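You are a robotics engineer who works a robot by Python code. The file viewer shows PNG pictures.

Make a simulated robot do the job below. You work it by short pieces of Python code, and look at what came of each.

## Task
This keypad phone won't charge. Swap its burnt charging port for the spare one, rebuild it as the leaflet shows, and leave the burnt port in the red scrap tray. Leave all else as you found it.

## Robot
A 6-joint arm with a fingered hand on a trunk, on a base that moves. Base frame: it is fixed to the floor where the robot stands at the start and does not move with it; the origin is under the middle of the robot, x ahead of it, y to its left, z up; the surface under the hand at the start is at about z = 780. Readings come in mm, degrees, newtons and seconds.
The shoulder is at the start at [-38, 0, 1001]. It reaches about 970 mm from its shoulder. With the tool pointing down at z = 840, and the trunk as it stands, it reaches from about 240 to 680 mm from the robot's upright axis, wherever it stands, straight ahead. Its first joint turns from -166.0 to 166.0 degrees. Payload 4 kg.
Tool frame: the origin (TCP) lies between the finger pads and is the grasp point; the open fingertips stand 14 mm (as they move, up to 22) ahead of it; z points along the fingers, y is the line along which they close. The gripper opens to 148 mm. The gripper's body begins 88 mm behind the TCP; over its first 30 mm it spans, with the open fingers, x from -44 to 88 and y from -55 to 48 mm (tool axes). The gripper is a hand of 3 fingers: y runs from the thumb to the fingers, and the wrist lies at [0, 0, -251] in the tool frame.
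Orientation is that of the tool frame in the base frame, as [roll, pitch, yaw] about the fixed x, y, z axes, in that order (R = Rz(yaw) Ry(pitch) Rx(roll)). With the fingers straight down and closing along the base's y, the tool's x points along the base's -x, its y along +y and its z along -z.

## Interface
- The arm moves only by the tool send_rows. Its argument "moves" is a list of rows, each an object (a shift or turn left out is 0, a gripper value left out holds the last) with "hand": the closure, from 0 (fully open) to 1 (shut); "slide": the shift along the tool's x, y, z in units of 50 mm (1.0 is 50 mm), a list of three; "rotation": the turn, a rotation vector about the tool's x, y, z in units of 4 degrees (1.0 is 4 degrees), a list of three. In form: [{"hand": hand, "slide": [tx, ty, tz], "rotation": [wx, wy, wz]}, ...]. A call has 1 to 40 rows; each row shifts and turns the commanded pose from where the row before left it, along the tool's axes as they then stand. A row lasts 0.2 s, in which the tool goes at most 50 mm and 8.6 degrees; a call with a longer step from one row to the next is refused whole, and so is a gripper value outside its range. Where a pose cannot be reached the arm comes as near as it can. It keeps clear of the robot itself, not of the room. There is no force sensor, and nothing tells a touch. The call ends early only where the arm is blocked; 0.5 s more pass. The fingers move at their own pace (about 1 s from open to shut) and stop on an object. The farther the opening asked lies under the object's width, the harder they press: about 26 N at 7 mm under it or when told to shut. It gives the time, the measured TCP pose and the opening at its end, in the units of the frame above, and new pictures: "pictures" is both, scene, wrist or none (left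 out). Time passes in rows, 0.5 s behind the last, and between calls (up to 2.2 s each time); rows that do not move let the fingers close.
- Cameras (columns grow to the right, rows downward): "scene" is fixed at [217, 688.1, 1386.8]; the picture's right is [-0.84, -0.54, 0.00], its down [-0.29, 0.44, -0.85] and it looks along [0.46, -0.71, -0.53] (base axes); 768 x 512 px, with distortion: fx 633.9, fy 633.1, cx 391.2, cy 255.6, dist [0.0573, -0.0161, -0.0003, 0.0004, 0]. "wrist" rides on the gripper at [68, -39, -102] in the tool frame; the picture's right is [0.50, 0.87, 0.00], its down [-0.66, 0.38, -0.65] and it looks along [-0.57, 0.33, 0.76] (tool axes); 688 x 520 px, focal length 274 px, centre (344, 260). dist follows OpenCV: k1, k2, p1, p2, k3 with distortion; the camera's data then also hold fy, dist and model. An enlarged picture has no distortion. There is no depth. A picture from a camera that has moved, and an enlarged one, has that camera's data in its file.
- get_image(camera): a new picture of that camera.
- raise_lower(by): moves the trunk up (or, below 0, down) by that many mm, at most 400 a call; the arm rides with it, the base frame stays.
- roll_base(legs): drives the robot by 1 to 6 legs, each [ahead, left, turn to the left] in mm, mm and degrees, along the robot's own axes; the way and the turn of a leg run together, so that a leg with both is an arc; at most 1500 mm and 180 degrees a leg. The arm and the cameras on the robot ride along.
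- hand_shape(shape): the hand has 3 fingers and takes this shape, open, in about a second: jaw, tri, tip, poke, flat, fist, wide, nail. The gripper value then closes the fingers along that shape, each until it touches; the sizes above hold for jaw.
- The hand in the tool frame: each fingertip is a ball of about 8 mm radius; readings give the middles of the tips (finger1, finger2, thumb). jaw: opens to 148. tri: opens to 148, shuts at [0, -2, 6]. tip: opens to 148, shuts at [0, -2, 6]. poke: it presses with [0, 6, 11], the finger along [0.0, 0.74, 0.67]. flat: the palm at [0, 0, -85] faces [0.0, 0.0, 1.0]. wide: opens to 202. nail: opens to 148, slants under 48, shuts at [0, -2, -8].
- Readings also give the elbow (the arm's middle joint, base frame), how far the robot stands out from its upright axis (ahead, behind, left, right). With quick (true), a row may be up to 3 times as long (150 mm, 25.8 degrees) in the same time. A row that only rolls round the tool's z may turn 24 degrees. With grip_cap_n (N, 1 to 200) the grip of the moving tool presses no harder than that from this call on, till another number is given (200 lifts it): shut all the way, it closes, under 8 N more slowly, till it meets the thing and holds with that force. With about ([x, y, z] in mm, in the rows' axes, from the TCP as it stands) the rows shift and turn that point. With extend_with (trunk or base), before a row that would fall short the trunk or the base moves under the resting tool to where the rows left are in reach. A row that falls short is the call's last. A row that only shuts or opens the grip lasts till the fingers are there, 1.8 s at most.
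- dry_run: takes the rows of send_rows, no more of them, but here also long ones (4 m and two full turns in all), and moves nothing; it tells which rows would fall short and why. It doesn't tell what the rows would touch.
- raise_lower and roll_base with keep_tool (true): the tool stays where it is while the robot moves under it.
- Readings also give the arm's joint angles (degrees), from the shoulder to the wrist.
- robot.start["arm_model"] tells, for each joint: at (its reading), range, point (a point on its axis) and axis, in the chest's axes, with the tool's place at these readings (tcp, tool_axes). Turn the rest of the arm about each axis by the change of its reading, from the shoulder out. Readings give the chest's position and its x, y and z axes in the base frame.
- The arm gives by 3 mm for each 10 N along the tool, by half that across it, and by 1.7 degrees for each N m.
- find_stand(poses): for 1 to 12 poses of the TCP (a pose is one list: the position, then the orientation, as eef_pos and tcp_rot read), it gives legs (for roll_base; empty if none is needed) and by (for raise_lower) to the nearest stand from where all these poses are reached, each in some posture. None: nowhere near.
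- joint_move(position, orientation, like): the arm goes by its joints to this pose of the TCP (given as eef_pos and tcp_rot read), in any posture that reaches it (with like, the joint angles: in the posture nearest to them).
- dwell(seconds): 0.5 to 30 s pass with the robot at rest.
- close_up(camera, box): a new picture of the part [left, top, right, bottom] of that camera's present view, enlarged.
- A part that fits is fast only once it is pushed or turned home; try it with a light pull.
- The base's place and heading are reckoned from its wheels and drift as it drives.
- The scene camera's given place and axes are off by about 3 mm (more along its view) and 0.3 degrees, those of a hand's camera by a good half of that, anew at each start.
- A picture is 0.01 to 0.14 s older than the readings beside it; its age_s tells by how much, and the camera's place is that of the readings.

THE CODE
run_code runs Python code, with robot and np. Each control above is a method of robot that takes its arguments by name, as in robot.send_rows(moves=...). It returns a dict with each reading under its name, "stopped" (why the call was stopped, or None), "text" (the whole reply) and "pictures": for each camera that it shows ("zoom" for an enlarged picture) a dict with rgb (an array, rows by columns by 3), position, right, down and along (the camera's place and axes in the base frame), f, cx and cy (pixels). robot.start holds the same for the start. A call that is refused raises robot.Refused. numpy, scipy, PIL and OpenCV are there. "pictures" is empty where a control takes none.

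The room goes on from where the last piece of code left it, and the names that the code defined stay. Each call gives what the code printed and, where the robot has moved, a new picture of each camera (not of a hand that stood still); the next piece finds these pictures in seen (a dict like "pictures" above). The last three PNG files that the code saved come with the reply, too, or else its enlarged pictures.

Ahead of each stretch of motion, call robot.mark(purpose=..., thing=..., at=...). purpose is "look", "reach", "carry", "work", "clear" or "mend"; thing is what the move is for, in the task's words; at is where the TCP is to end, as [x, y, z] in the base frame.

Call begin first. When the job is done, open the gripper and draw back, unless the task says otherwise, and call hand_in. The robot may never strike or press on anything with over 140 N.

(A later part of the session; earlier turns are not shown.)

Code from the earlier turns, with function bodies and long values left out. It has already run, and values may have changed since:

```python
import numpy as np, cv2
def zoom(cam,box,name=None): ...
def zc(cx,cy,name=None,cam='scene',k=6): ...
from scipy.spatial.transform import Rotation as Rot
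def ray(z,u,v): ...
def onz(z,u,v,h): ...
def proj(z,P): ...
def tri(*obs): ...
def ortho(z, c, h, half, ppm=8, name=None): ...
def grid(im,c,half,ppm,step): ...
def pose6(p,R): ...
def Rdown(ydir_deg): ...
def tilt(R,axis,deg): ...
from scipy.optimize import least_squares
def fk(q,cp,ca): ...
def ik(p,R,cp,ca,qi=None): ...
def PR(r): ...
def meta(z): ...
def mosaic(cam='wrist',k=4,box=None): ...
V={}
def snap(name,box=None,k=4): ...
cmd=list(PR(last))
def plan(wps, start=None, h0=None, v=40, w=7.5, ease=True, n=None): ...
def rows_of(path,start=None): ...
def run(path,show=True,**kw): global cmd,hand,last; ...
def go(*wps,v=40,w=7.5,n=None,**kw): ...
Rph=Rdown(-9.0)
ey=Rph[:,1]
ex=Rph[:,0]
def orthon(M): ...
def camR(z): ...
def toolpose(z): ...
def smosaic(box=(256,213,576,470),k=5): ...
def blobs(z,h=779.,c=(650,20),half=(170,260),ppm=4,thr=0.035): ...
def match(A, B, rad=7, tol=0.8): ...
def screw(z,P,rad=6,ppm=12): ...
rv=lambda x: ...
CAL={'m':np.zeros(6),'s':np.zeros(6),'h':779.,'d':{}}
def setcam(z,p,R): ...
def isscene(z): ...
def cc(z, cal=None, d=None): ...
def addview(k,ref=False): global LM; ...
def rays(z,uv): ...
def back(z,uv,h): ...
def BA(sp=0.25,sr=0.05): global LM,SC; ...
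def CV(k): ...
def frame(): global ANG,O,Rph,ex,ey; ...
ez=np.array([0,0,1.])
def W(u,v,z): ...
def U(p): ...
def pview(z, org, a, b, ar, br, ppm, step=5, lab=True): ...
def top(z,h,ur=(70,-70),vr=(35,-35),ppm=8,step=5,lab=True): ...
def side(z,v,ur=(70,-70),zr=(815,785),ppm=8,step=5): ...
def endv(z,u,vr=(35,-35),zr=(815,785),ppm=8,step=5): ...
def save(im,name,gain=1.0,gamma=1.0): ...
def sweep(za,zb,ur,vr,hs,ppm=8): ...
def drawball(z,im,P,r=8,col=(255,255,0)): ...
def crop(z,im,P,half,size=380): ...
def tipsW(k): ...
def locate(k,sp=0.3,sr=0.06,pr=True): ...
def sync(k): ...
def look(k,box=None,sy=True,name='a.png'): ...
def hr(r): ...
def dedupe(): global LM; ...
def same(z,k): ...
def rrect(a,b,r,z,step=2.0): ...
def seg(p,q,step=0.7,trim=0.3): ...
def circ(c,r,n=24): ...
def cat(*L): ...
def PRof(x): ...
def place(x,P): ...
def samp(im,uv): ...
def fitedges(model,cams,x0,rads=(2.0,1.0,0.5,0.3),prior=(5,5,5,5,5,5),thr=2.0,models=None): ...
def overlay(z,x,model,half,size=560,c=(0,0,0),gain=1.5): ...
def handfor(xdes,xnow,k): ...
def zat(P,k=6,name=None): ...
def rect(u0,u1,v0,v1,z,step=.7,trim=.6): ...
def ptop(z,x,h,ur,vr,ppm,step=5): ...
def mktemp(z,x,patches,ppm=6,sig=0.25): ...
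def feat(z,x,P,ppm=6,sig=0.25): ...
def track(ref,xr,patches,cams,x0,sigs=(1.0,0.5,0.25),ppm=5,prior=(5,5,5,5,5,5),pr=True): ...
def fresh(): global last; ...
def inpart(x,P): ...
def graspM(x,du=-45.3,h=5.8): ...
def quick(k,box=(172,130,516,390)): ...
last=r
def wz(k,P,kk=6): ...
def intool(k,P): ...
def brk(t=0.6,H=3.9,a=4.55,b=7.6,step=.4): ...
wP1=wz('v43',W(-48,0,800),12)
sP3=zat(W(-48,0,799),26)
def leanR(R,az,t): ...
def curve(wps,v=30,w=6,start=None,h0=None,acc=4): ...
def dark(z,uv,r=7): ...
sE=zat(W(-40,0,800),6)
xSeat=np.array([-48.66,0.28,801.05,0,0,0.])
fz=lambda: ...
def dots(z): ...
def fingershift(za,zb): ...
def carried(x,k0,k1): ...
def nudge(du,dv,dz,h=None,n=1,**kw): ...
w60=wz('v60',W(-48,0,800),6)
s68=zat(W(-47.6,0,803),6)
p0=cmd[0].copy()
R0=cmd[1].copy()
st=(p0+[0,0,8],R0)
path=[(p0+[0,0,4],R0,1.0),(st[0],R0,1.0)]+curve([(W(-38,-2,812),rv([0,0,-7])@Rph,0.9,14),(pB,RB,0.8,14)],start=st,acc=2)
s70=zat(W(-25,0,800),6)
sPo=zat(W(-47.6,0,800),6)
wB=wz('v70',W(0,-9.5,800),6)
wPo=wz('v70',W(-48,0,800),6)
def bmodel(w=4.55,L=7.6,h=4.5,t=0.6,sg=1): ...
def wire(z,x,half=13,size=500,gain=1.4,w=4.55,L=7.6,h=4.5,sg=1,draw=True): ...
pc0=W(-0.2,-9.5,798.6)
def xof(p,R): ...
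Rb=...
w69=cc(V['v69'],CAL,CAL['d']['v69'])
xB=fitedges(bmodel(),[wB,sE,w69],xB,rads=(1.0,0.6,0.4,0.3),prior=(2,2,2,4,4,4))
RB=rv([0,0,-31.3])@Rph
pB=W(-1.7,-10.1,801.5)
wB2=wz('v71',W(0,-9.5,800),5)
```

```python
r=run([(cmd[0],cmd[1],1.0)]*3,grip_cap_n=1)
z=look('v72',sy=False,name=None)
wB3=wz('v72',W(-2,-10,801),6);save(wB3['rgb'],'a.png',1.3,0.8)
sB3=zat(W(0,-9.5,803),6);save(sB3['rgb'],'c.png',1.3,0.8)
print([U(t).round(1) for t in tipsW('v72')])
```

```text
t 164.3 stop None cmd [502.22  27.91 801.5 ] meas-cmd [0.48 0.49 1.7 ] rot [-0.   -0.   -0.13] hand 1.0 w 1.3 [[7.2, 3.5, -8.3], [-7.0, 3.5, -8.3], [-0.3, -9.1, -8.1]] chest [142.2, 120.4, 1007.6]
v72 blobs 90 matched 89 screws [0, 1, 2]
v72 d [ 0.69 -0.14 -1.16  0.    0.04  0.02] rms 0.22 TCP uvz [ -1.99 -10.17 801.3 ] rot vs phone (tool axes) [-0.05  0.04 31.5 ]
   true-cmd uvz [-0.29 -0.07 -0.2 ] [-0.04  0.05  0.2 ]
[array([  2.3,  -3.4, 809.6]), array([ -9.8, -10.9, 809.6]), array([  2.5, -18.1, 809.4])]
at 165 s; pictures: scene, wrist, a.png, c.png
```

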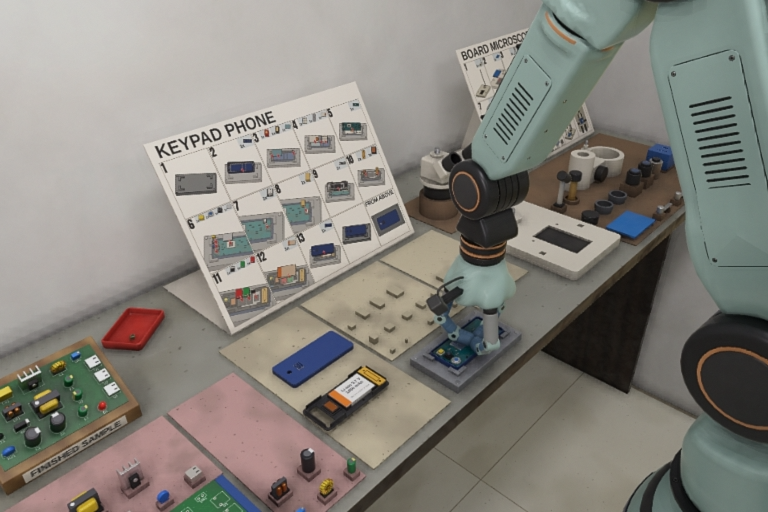

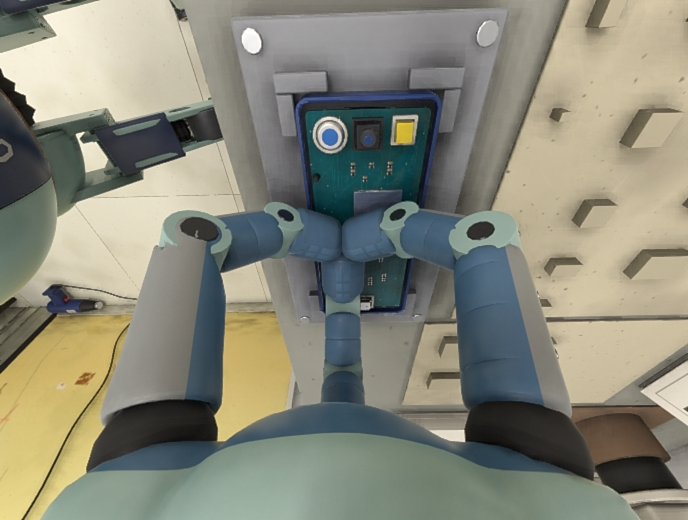

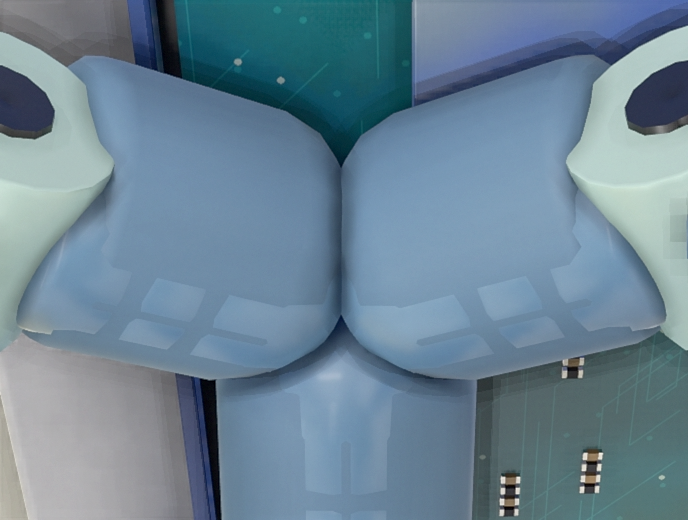

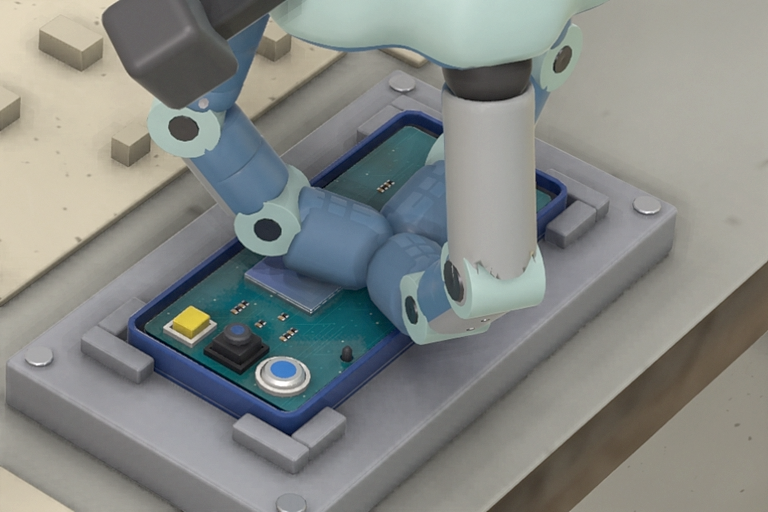

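```python
p0=cmd[0].copy();R0=cmd[1].copy();yb=R0[:,1]
r=run([(p0,R0,0.9),(p0+2*yb,R0,0.85),(p0+5*yb,R0,0.85)])
z=look('v73',sy=False,name=None)
wB4=wz('v73',W(-4,-6,799),5);save(wB4['rgb'],'a.png',1.3,0.8)
sB4=zat(W(-4,-6,801),6);save(sB4['rgb'],'c.png',1.3,0.8)
print([U(t).round(1) for t in tipsW('v73')])
```

```text
t 166.1 stop None cmd [506.    24.64 801.5 ] meas-cmd [0.8  0.96 0.  ] rot [ 0.07  0.08 -0.13] hand 0.85 w 21.4 [[16.0, 8.5, -7.0], [-16.6, 8.6, -7.8], [0.1, -18.4, -7.3]] chest [142.2, 120.4, 1007.6]
v73 blobs 73 matched 70 screws [0, 1, 3]
v73 d [-0.47  0.37 -1.06  0.02 -0.04  0.06] rms 0.22 TCP uvz [ -4.37  -5.83 801.42] rot vs phone (tool axes) [-0.01  0.05 31.5 ]
   true-cmd uvz [-0.07 -0.   -0.08] [0.   0.05 0.2 ]
[array([  4.8,   9.8, 808.4]), array([-23. ,  -7.2, 809.2]), array([  5.3, -21.5, 808.7])]
at 166 s; pictures: scene, wrist, a.png, c.png
```

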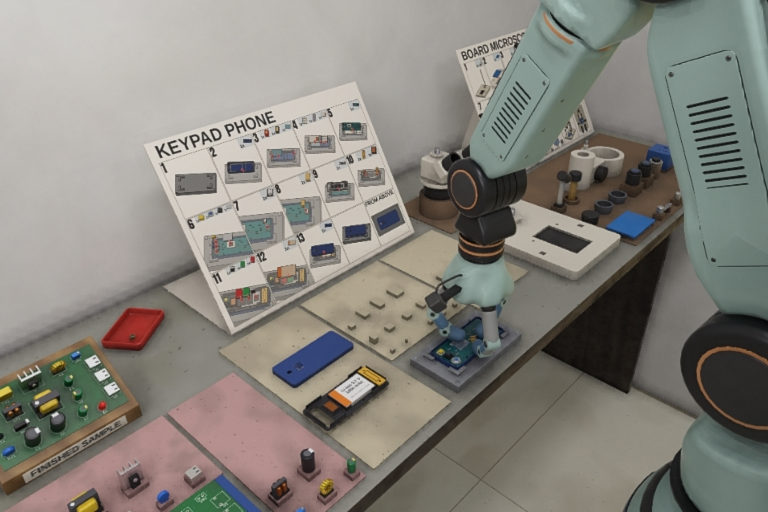

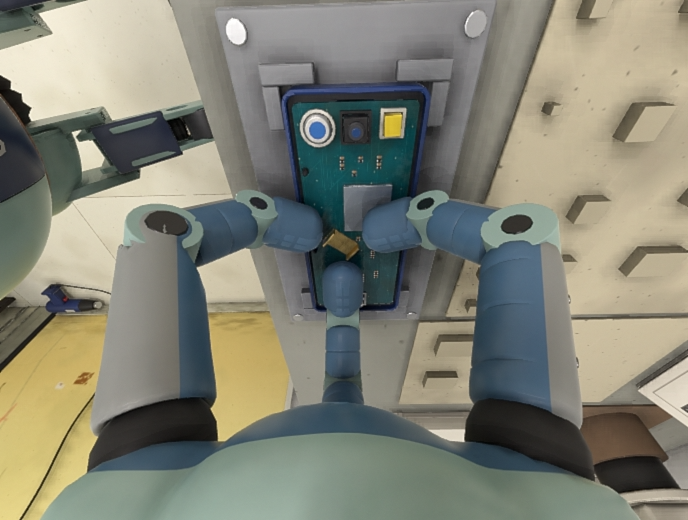

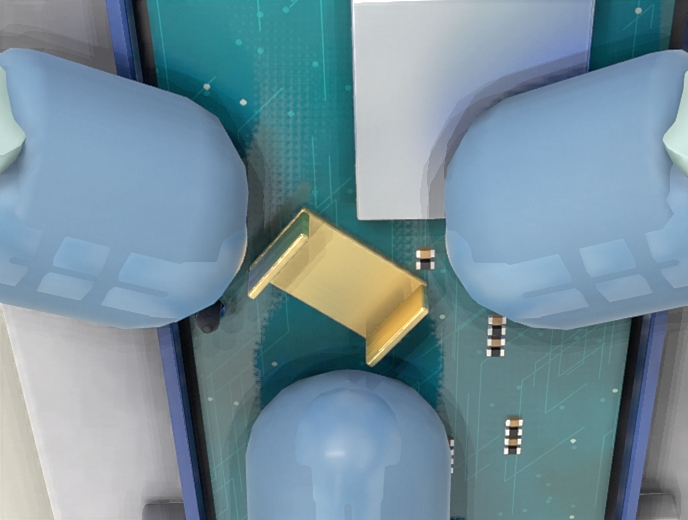

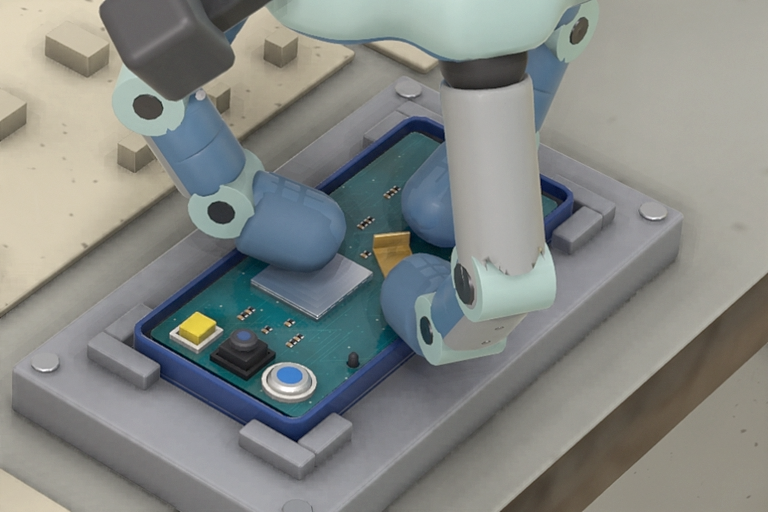

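```python
xB=np.array([-6.8,-6.8,797.5,0,0,-38.])
xB=fitedges(bmodel(4.5,7.5,4.4),[wB4],xB,rads=(2.0,1.0,0.6,0.4,0.3),prior=(3,3,.05,.1,.1,6))
save(np.hstack([wire(z,xB,size=450,w=4.5,L=7.5,h=4.4) for z in (wB4,sB4)]),'a.png')
hs_=np.arange(796,799.5,0.05)
w43=cc(V['v43'],CAL,CAL['d']['v43']);w70=cc(V['v70'],CAL,CAL['d']['v70']);w54=cc(V['v54'],CAL,CAL['d']['v54'])
for ur,vr in [((22,4),(-9,-18)),((-8,-18),(20,12)),((-12,-20),(-6,-16)),((36,26),(20,-18)),((-20,-34),(14,-8))]:
    print(ur,vr,sweep(w43,w70,ur,vr,hs_,10),sweep(w54,wB,ur,vr,hs_,10))
print('frame',sweep(wP1,sE,(-41.5,-44.5),(7,-7),np.arange(797,800,.05),14), sweep(w60,sE,(-43,-52),(-4.5,-7),np.arange(797,800,.05),14))
save(np.vstack([top(w43,797.45,(5,-60),(26,-26),14),]),'b.png',1.4,0.8)
```

```text
fit [ -7.06  -6.98 797.47   0.02   0.03 -38.65] inliers 183 / 194
(22, 4) (-9, -18) (799.45, 0.33) (799.45, 0.34)
(-8, -18) (20, 12) (796.0, 0.06) (799.45, 0.06)
(-12, -20) (-6, -16) (797.55, 0.9) (797.6, 0.95)
code18:31: RuntimeWarning: invalid value encountered in scalar divide
  a=a-cv2.GaussianBlur(a,(0,0),ppm);b=b-cv2.GaussianBlur(b,(0,0),ppm);out.append((a*b).sum()/np.sqrt((a*a).sum()*(b*b).sum()))
(36, 26) (20, -18) (798.05, 0.9) (796.0, nan)
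(-20, -34) (14, -8) (798.05, 0.81) (798.05, 0.58)
frame (798.65, 0.91) (798.4, 0.93)
at 166 s; pictures: a.png, b.png
```

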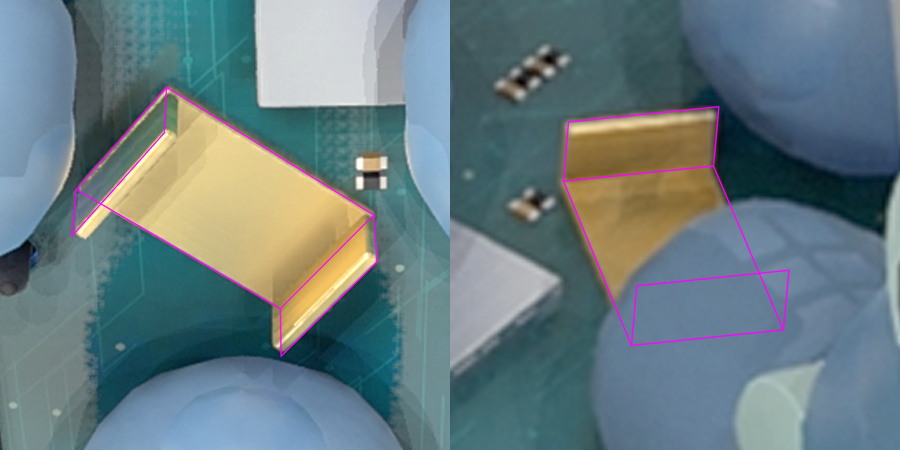

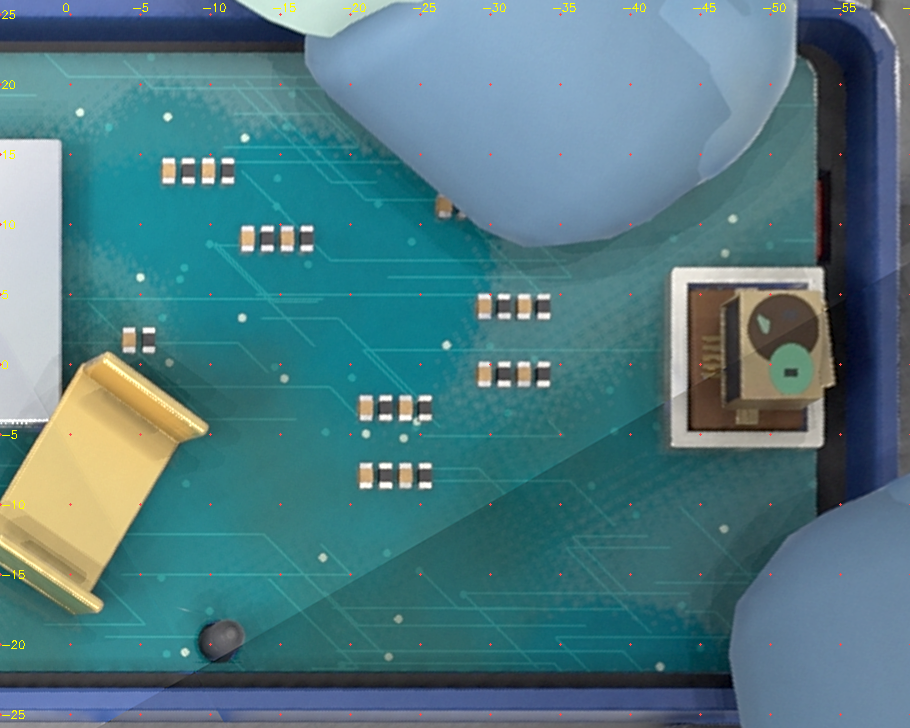

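```python
sync('v73')
def Ry_(a): return rv([0,0,a])@Rph
c0=np.array([-7.06,-6.98]);h_=np.array([-0.781,-0.625]);zV=801.75
def Wv(c,z): return W(c[0],c[1],z)
def head(yawB): a=np.radians(yawB-90);return np.array([np.sin(a),np.cos(a)])
robot.mark(purpose='mend',thing='brass bracket: slide it toward the port frame, to turn it over there',at=[float(a) for a in W(-19,-3.5,zV)])
pre=c0-1.6*h_
path=plan([(Wv(pre,zV),Ry_(-68.65),0.85)],w=8)
path+=[(Wv(pre,zV),Ry_(-68.65),0.915),(Wv(c0+0.3*h_,zV),Ry_(-68.65),0.915),(Wv(c0+2.0*h_,zV),Ry_(-68.65),0.915)]
c1=c0+1.2*h_;c2=np.array([-29,0.28])
def bpath(s):
    # bracket centre and yaw along the slide
    yaw=-38.65*(1-min(1,s/0.8));c=c1+(c2-c1)*np.array([s,0.35*s+0.65*(3*s*s-2*s**3)]);return c,yaw
for s in (0.1,0.2,0.3,0.4,0.5):
    c,yw=bpath(s);path.append((Wv(c+0.8*head(yw),zV),Ry_(yw-30),0.915));print(c,yw)
r=run(path)
z=look('v74',sy=False,name=None)
c,yw=bpath(0.5)
wB5=wz('v74',Wv(c,799),5);save(wB5['rgb'],'a.png',1.3,0.8)
sB5=zat(Wv(c,801),6);save(sB5['rgb'],'c.png',1.3,0.8)
```

```text
[-10.1  -7.3] -33.81875
[-12.2   -6.63] -28.987499999999997
[-14.3   -5.76] -24.15625
[-16.4   -4.78] -19.325
[-18.5   -3.73] -14.493749999999999
t 174.7 stop None cmd [505.39   9.56 801.75] meas-cmd [ 1.21 -0.86 -0.05] rot [-0.02 -0.14  0.06] hand 0.915 w 21.2 [[15.3, 9.0, -8.3], [-15.6, 8.6, -9.0], [0.2, -18.5, -8.2]] chest [142.2, 120.5, 1007.6]
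v74 blobs 63 matched 58 screws [0, 3]
v74 d [-0.45 -0.2   0.24 -0.05 -0.03  0.03] rms 0.3 TCP uvz [-19.05  -3.74 801.61] rot vs phone (tool axes) [-0.16  0.16 44.39]
   true-cmd uvz [ 0.22  0.18 -0.14] [-0.08  0.2  -0.11]
at 183 s; pictures: scene, wrist, a.png, c.png
```

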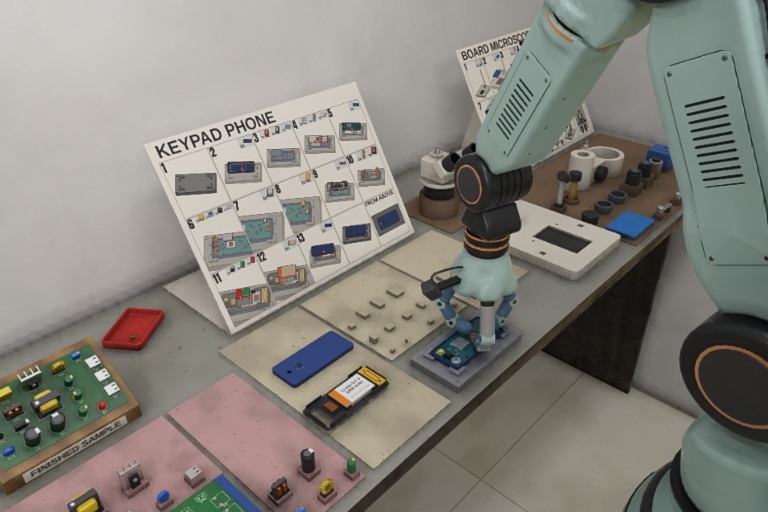

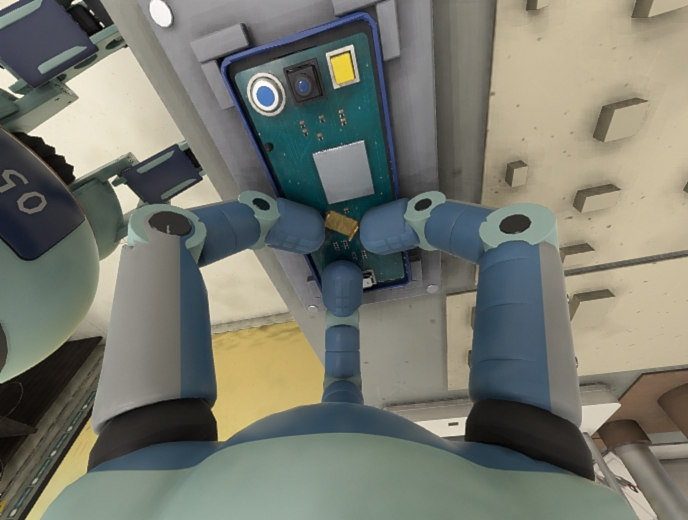

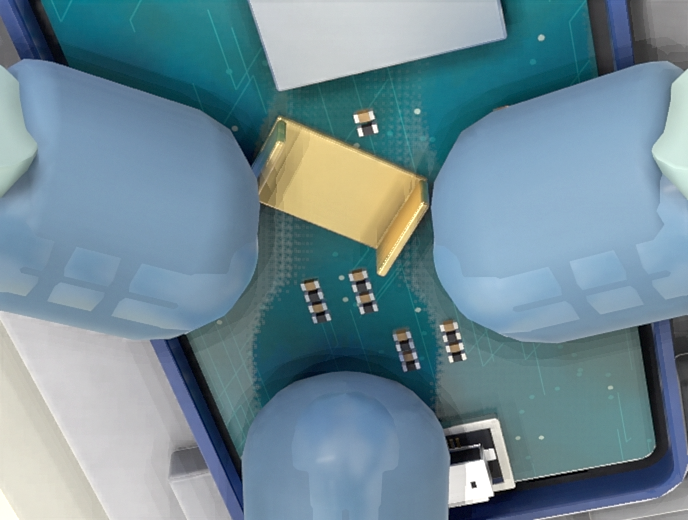

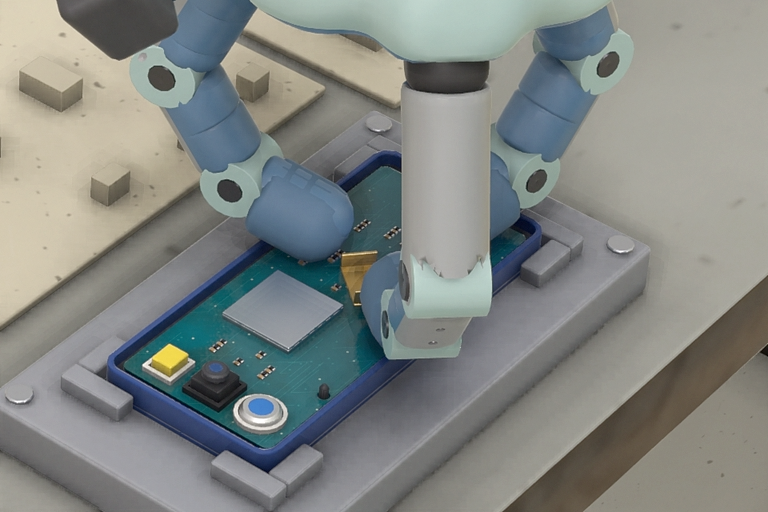

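```python
print(last['text'][:900])
zz=wB5
c=U(onz(zz,336,185,797.9));print(c)
xB=np.array([c[0],c[1],797.5,0,0,-38.])
xB=fitedges(bmodel(4.5,7.5,4.4),[wB5],xB,rads=(2.0,1.0,0.6,0.4,0.3),prior=(3,3,.05,.1,.1,6))
save(np.hstack([wire(z,xB,size=450,w=4.5,L=7.5,h=4.4) for z in (wB5,sB5)]),'a.png')
z=CV('v74')
for t in tipsW('v74'):
    d=t-z['tp'];d[2]=0;rr=np.linalg.norm(d);e=d/rr;tt=np.cross(ez,e)
    print(round(rr,1),[(round(float((p-z['tp'])@e),1),round(float((p-z['tp'])@tt),1)) for p in place(xB,[(4.5,-7.5,0),(4.5,7.5,0),(-4.5,7.5,0),(-4.5,-7.5,0)])])
```

```text
clock: 174.7
eef_pos: [506.6, 8.7, 801.7]
tcp_rot: [179.9, -0.1, 36.0]
grip_width: 21.2
shape: nail
fingertips: [[15.3, 9.0, -8.3], [-15.6, 8.6, -9.0], [0.2, -18.5, -8.2]]
joint angles: [19.4, 8.4, 0.0, 133.5, 8.2, 27.5, 27.8]
elbow: [328.2, 88.5, 1345.8]
joints allow a turn about the tool's z of: [140.0, -200.0]
trunk travel left (down, up): [-150.0, 167.0]
robot x, y, heading: [208.8, 121.2, 0.4]
stands out: [368.0, 316.0, 334.0, 260.0]
chest position: [142.2, 120.5, 1007.6]
chest axes: [[0.9806, 0.0035, -0.196], [-0.0036, 1.0, 0.0], [0.196, 0.0007, 0.9806]]
[-10.45  -2.68 797.9 ]
fit [-14.35  -2.95 793.05  -8.38  -7.99 -35.21] inliers 128 / 171
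17.7 [(0.7, 12.8), (10.2, 1.5), (3.3, -4.1), (-6.2, 7.2)]
17.8 [(-11.4, -5.9), (-6.5, 8.0), (1.9, 4.9), (-3.0, -9.0)]
18.5 [(10.7, -7.0), (-3.8, -9.6), (-5.2, -0.8), (9.3, 1.8)]
at 183 s; pictures: a.png
```

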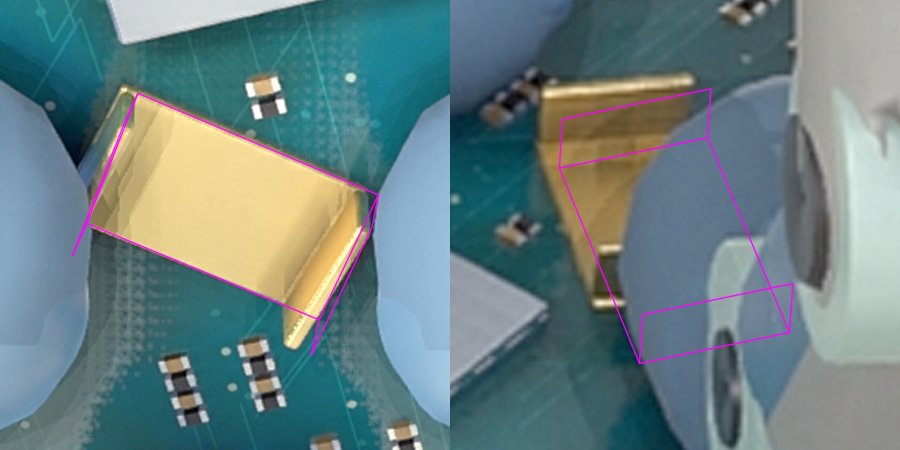

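```python
def fitsub(model,cams,x0,free=(0,1,5),rads=(2.0,1.0,0.6,0.4,0.3),thr=2.0,pr=True):
    x=np.array(x0,float);free=list(free);ims=[cv2.GaussianBlur(z['rgb'].astype(np.float32),(0,0),0.9) for z in cams];P,t=model
    for rad in rads:
        T=[]
        for z,im in zip(cams,ims):
            Pw=place(x,P);uv=proj(z,Pw);d=proj(z,place(x,P+0.1*t))-uv;d/=np.linalg.norm(d,axis=1)[:,None];n=np.c_[-d[:,1],d[:,0]]
            sc=z['f']/((Pw-z['position'])@z['along']);s=np.linspace(-1,1,41)
            g=uv[:,None]+(s[None]*rad*sc[:,None])[...,None]*n[:,None]
            G=np.linalg.norm(samp(im,g+0.7*n[:,None])-samp(im,g-0.7*n[:,None]),axis=2)*(1-0.4*s**2)
            j=G.argmax(1);ok=(G.max(1)>thr)&(j>0)&(j<40)
            T.append((z,P[ok],g[np.arange(len(j)),j][ok],n[ok],sc[ok]))
        def f(y):
            xx=x.copy();xx[free]=y
            return np.concatenate([((proj(z,place(xx,P_))-q)*n).sum(1)/sc/0.1 for z,P_,q,n,sc in T])
        s=least_squares(f,x[free],loss='cauchy',f_scale=max(rad*3,1));x[free]=s.x
    if pr: print('fit',x,'inliers',int((abs(s.fun)<1.5).sum()),'/',len(s.fun))
    return x
MB=bmodel(4.5,7.5,4.3)
xB=fitsub(MB,[wB5,sB5],[-11,-3,797.55,0,0,-37.])
save(np.hstack([wire(z,xB,size=450,w=4.5,L=7.5,h=4.3) for z in (wB5,sB5)]),'a.png')
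def rel(k,x):
    z=CV(k)
    for nm,az,t in zip(('f1','f2','th'),(60,-60,180),V[k]['read']['fingertips']):
        e=z['tR']@np.array([np.sin(np.radians(az)),np.cos(np.radians(az)),0]);tt=np.cross(ez,e)
        print(nm,'r',round(np.hypot(t[0],t[1]),1),[(round(float((p-z['tp'])@e),1),round(float((p-z['tp'])@tt),1)) for p in place(x,[(4.5,-7.5,0),(4.5,7.5,0),(-4.5,7.5,0),(-4.5,-7.5,0)])])
rel('v74',xB)
```

```text
fit [-10.65  -3.08 797.55   0.     0.   -41.01] inliers 265 / 322
f1 r 17.8 [(2.5, 16.7), (10.8, 4.1), (3.3, -0.8), (-5.0, 11.7)]
f2 r 17.8 [(-15.7, -6.1), (-9.0, 7.3), (-0.9, 3.2), (-7.6, -10.2)]
th r 18.5 [(13.2, -10.5), (-1.8, -11.4), (-2.3, -2.4), (12.6, -1.5)]
at 183 s; pictures: a.png
```

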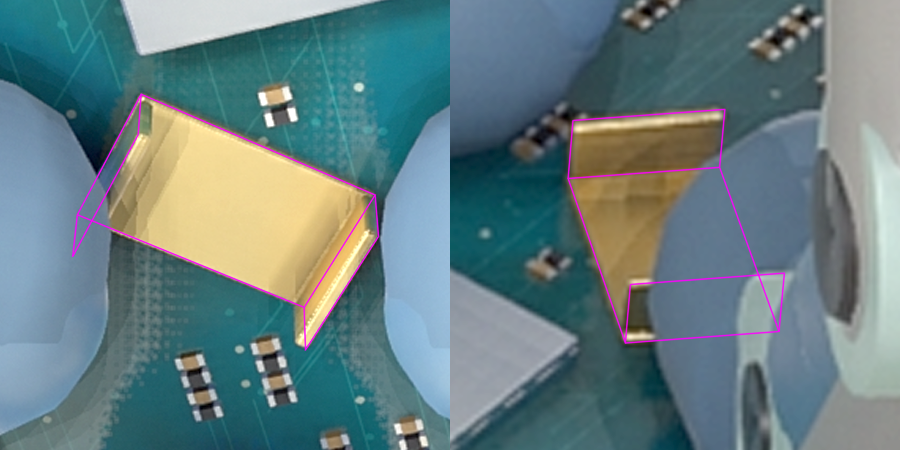

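```python
sync('v74')
c0=xB[:2].copy();y0=xB[5];h_=head(y0)
pre=c0-1.8*h_
robot.mark(purpose='mend',thing='brass bracket: cradle its legs with two nails',at=[float(a) for a in Wv(pre,zV)])
cur=U(cmd[0])[:2]
path=plan([(Wv(cur+(pre-cur)*0.55,zV),Ry_(-52),0.85),(Wv(pre,zV),Ry_(y0-30),0.85)],h0=0.85,v=4,w=7)
path+=[(Wv(pre,zV),Ry_(y0-30),0.91)]
r=run(path,grip_cap_n=10)
z=look('v75',sy=False,name=None)
wB6=wz('v75',Wv(c0,799),5)
xB=fitsub(MB,[wB6],xB);rel('v75',xB)
save(wire(wB6,xB,half=18,size=600,w=4.5,L=7.5,h=4.3),'a.png')
```

```text
t 186.2 stop None cmd [509.04  19.07 801.75] meas-cmd [-0.14  0.23  0.35] rot [-0.21  0.07 -0.13] hand 0.91 w 13.1 [[13.2, 6.9, -8.0], [-11.8, 6.3, -8.5], [-0.3, -14.9, -7.9]] chest [142.2, 120.5, 1007.6]
v75 blobs 54 matched 41 screws [0, 1]
v75 d [-1.01 -1.12 -0.72  0.    0.09  0.11] rms 0.34 TCP uvz [ -9.03  -2.29 801.76] rot vs phone (tool axes) [-0.15  0.   70.98]
   true-cmd uvz [ 0.26 -0.39  0.01] [-0.11  0.08 -0.03]
fit [-11.77  -3.33 797.55   0.     0.   -54.95] inliers 71 / 121
f1 r 14.9 [(-2.8, 5.6), (8.0, -4.9), (1.8, -11.3), (-9.0, -0.9)]
f2 r 13.4 [(-3.4, -5.2), (0.2, 9.4), (8.9, 7.2), (5.3, -7.4)]
th r 14.9 [(6.2, -0.4), (-8.2, -4.5), (-10.7, 4.1), (3.7, 8.3)]
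at 186 s; pictures: scene, wrist, a.png
```

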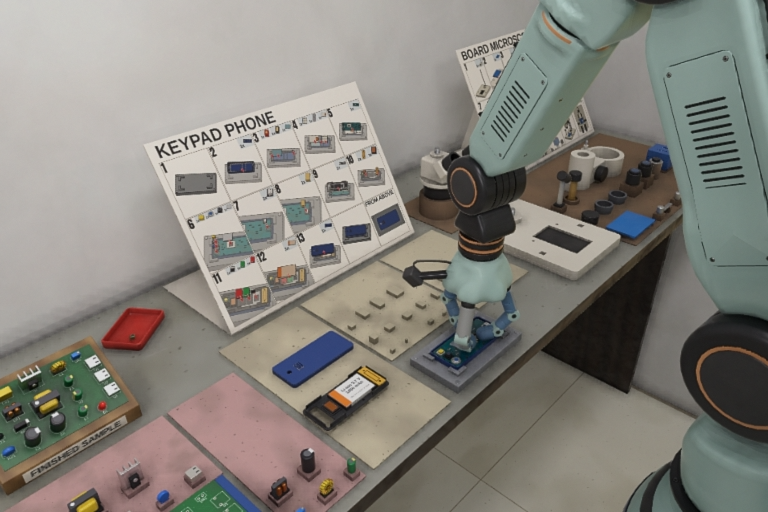

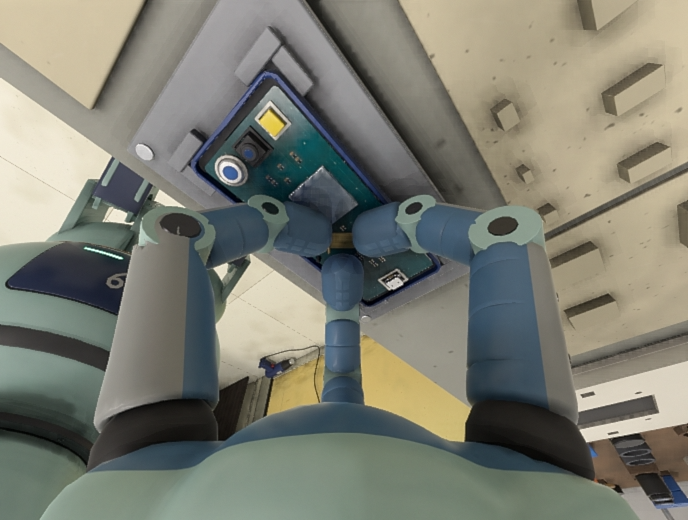

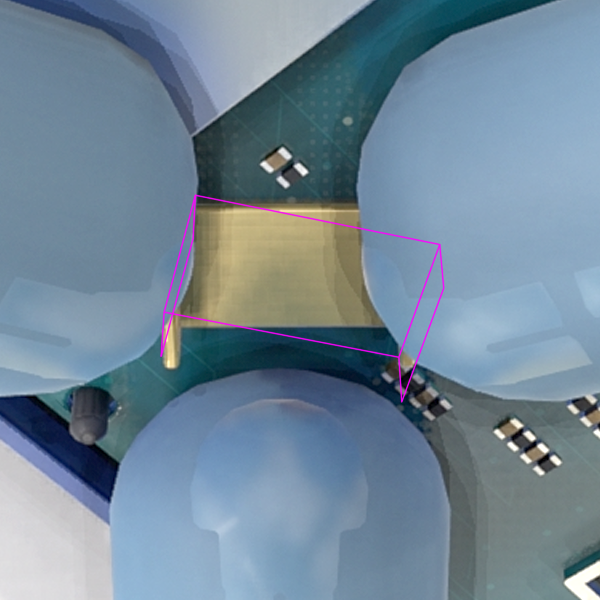

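```python
def goldfit(cams,x0,model=None,free=(0,1,5),rads=(1.5,0.8,0.5,0.3),pr=True):
    model=model or MB
    x=np.array(x0,float);free=list(free);ims=[cv2.GaussianBlur(z['rgb'].astype(np.float32),(0,0),0.9) for z in cams];P,t=model
    gold=lambda c:(c[...,0]>1.15*c[...,2])&(c[...,0]>0.95*c[...,1])
    blue=lambda c:(c[...,2]>1.12*c[...,1])&(c[...,0]>0.45*c[...,2])
    for rad in rads:
        T=[]
        for z,im in zip(cams,ims):
            Pw=place(x,P);uv=proj(z,Pw);d=proj(z,place(x,P+0.1*t))-uv;d/=np.linalg.norm(d,axis=1)[:,None];n=np.c_[-d[:,1],d[:,0]]
            sc=z['f']/((Pw-z['position'])@z['along']);s=np.linspace(-1,1,41)
            g=uv[:,None]+(s[None]*rad*sc[:,None])[...,None]*n[:,None]
            A=samp(im,g+2.5*n[:,None]);B_=samp(im,g-2.5*n[:,None])
            G=np.linalg.norm(samp(im,g+0.7*n[:,None])-samp(im,g-0.7*n[:,None]),axis=2)*(1-0.4*s**2)*((gold(A)|gold(B_))&~blue(A)&~blue(B_))
            j=G.argmax(1);ok=(G.max(1)>3)&(j>0)&(j<40)
            T.append((z,P[ok],g[np.arange(len(j)),j][ok],n[ok],sc[ok]))
        xs=x.copy()
        def f(y):
            xx=x.copy();xx[free]=y
            return np.concatenate([((proj(z,place(xx,P_))-q)*n).sum(1)/sc/0.1 for z,P_,q,n,sc in T]+[(y-xs[free])*0.3])
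        s=least_squares(f,x[free],loss='cauchy',f_scale=max(rad*3,1));x[free]=s.x
    if pr: print('fit',x,'inliers',int((abs(s.fun)<1.5).sum()),'/',len(s.fun))
    return x
xB=goldfit([wB6],[c0[0],c0[1],797.55,0,0,y0]);rel('v75',xB)
sync('v75')
c1=c0+1.0*h_;c2=np.array([-29,0.28])
def bpath(s):
    yaw=y0*(1-min(1,s/0.85));c=c1+(c2-c1)*np.array([s,0.35*s+0.65*(3*s*s-2*s**3)]);return c,yaw
robot.mark(purpose='mend',thing='brass bracket: slide it toward the port frame',at=[float(a) for a in W(-29.6,0.3,zV)])
path=[(Wv(c0+0.0*h_,zV),Ry_(y0-30),0.91),(Wv(c0+1.6*h_,zV),Ry_(y0-30),0.91)]
for s in (0.1,0.2,0.3):
    c,yw=bpath(s);path.append((Wv(c+0.6*head(yw),zV),Ry_(yw-30),0.91));print(c,yw)
r=run(path)
z=look('v76',sy=False,name=None)
wB7=wz('v76',Wv(c,799),5)
xB=goldfit([wB7],[c[0],c[1],797.55,0,0,yw]);rel('v76',xB)
save(np.hstack([wire(wB7,xB,half=16,size=500,w=4.5,L=7.5,h=4.3),wire(wB7,xB,half=16,size=500,draw=False)]),'a.png')
```

```text
fit [-11.09  -3.   797.55   0.     0.   -41.11] inliers 72 / 78
f1 r 14.9 [(-4.5, 5.5), (8.4, -2.0), (3.9, -9.8), (-9.1, -2.3)]
f2 r 13.4 [(-2.5, -6.7), (-2.5, 8.3), (6.5, 8.3), (6.5, -6.7)]
th r 14.9 [(7.0, 1.2), (-6.0, -6.3), (-10.5, 1.5), (2.6, 9.0)]
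[-13.16  -3.53] -36.18224635113414
[-14.92  -3.19] -31.35794683764959
[-16.68  -2.75] -26.533647324165035
t 187.7 stop None cmd [506.62  11.44 801.75] meas-cmd [ 1.18  0.16 -1.15] rot [-0.01 -0.22 -0.3 ] hand 0.91 w 13.0 [[13.2, 6.9, -8.0], [-12.6, 7.5, -8.4], [-0.3, -14.9, -7.9]] chest [142.2, 120.4, 1007.6]
v76 blobs 59 matched 44 screws [1, 3]
v76 d [-0.47 -0.04 -1.54  0.03  0.03  0.08] rms 0.29 TCP uvz [-17.63  -3.36 801.91] rot vs phone (tool axes) [-0.18  0.13 56.76]
   true-cmd uvz [-0.41 -0.33  0.16] [-0.1   0.19  0.23]
fit [-16.55  -2.3  797.55   0.     0.   -43.86] inliers 60 / 68
f1 r 14.9 [(-0.7, 9.6), (9.5, -1.4), (2.9, -7.5), (-7.3, 3.5)]
f2 r 14.7 [(-7.9, -5.4), (-3.5, 8.9), (5.1, 6.3), (0.7, -8.0)]
th r 14.9 [(8.7, -4.2), (-6.0, -7.5), (-8.0, 1.2), (6.6, 4.6)]
at 188 s; pictures: scene, wrist, a.png
```

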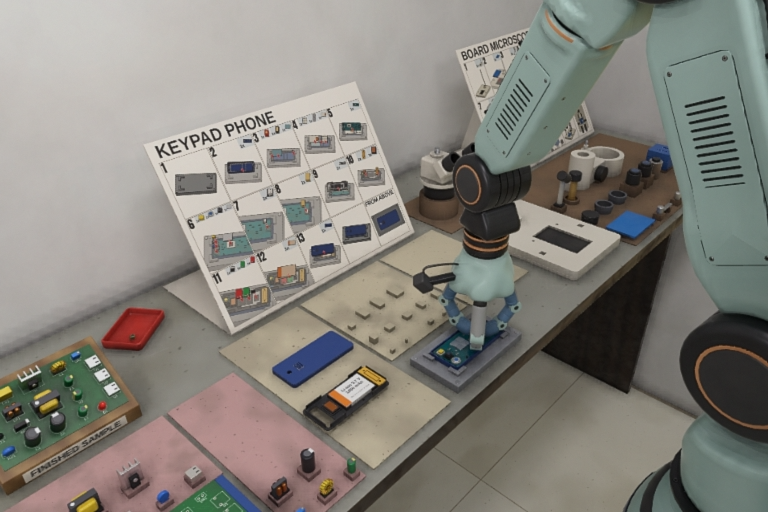

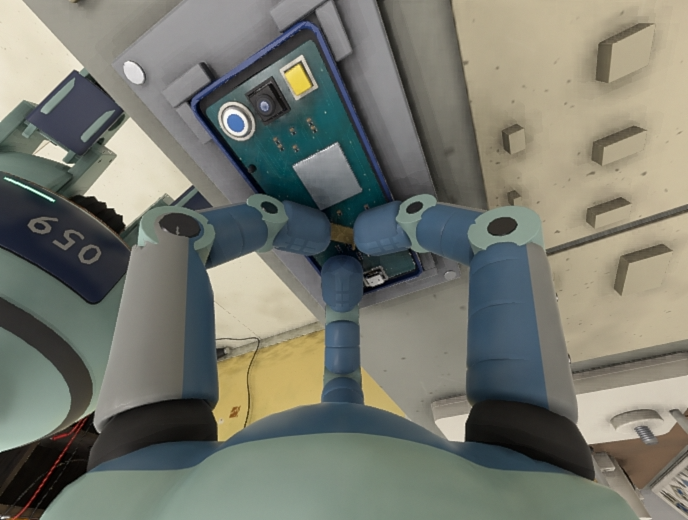

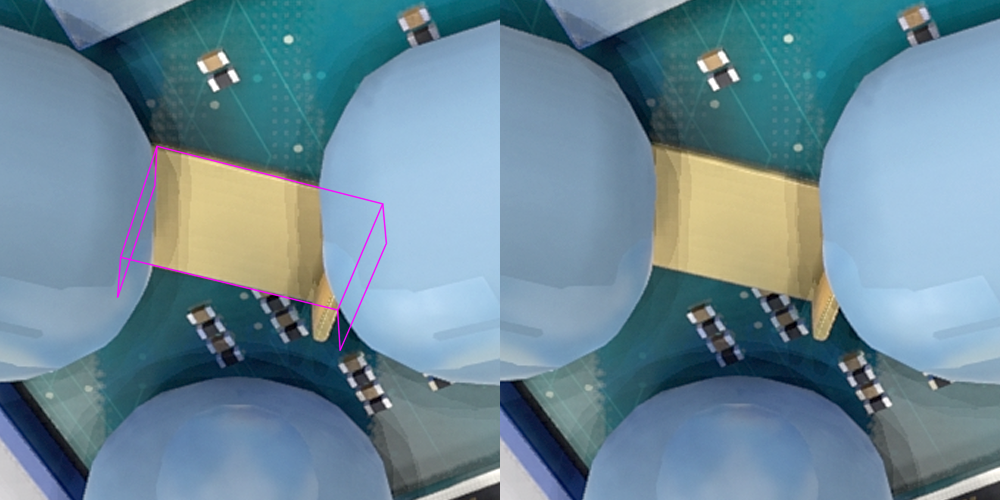

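```python
sync('v76')
def Rt(yawH,t): 
    R=Ry_(yawH);return R@rv([t,0,0])
# check the sign: thumb side must go down
for t in (6,-6): print(t,(Rt(-90,t)@np.array([0,-21,0]))[2])
sg=1 if (Rt(-90,6)@np.array([0,-21,0]))[2]<0 else -1
NT=np.array([0,-20.6,1.35])
def byNail(u,v,z,yawH,t,h=0.76):
    R=Rt(yawH,sg*t);return (W(u,v,z)-R@NT,R,h)
tg=byNail(-4.8,-6.3,800.4,-90,6);print(U(tg[0]))
robot.mark(purpose='mend',thing='brass bracket: thumb nail to its corner, to square it up',at=[float(a) for a in tg[0]])
path=[(cmd[0]+[0,0,0.5],cmd[1],0.8)]+plan([tg],start=(cmd[0]+[0,0,0.5],cmd[1]),h0=0.78,w=8)
r=run(path)
z=look('v77',sy=False)
wB8=wz('v77',W(-16,-2.8,799),5)
xB=goldfit([wB8],[-16,-2.8,797.55,0,0,-43.8]);rel('v77',xB)
save(np.hstack([wire(wB8,xB,half=16,size=500,w=4.5,L=7.5,h=4.3),wire(wB8,xB,half=16,size=500,draw=False)]),'b.png')
print([U(t).round(1) for t in tipsW('v77')])
```

```text
6 2.195097728620723
-6 -2.195097728620723
[-25.15  -6.3  803.9 ]
t 189.9 stop None cmd [502.07   4.16 803.9 ] meas-cmd [ 0.93 -0.16 -0.5 ] rot [-0.07  0.21 -0.03] hand 0.76 w 34.3 [[22.3, 12.1, -8.5], [-22.3, 13.1, -8.2], [0.3, -26.6, -7.4]] chest [142.1, 120.6, 1007.6]
v77 blobs 36 matched 27 screws [0, 1]
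v77 d [-1.77 -0.91  0.6   0.13  0.03  0.16] rms 0.43 TCP uvz [-24.57  -6.76 804.08] rot vs phone (tool axes) [-4.69 -4.99 89.72]
   true-cmd uvz [ 0.58 -0.46  0.18] [-0.17 -0.18 -0.2 ]
fit [-15.29  -3.63 797.55   0.     0.   -42.86] inliers 115 / 149
f1 r 25.4 [(-8.5, 15.7), (6.1, 12.3), (4.1, 3.5), (-10.5, 6.9)]
f2 r 25.9 [(-9.8, -14.9), (-14.2, -0.6), (-5.6, 2.0), (-1.2, -12.3)]
th r 26.6 [(18.3, -0.7), (8.1, -11.6), (1.6, -5.5), (11.7, 5.4)]
[array([-35.6,  15.6, 813.8]), array([-36.8, -29. , 813.7]), array([  2.7,  -6.5, 808.6])]
at 190 s; pictures: scene, wrist, a.png, b.png
```

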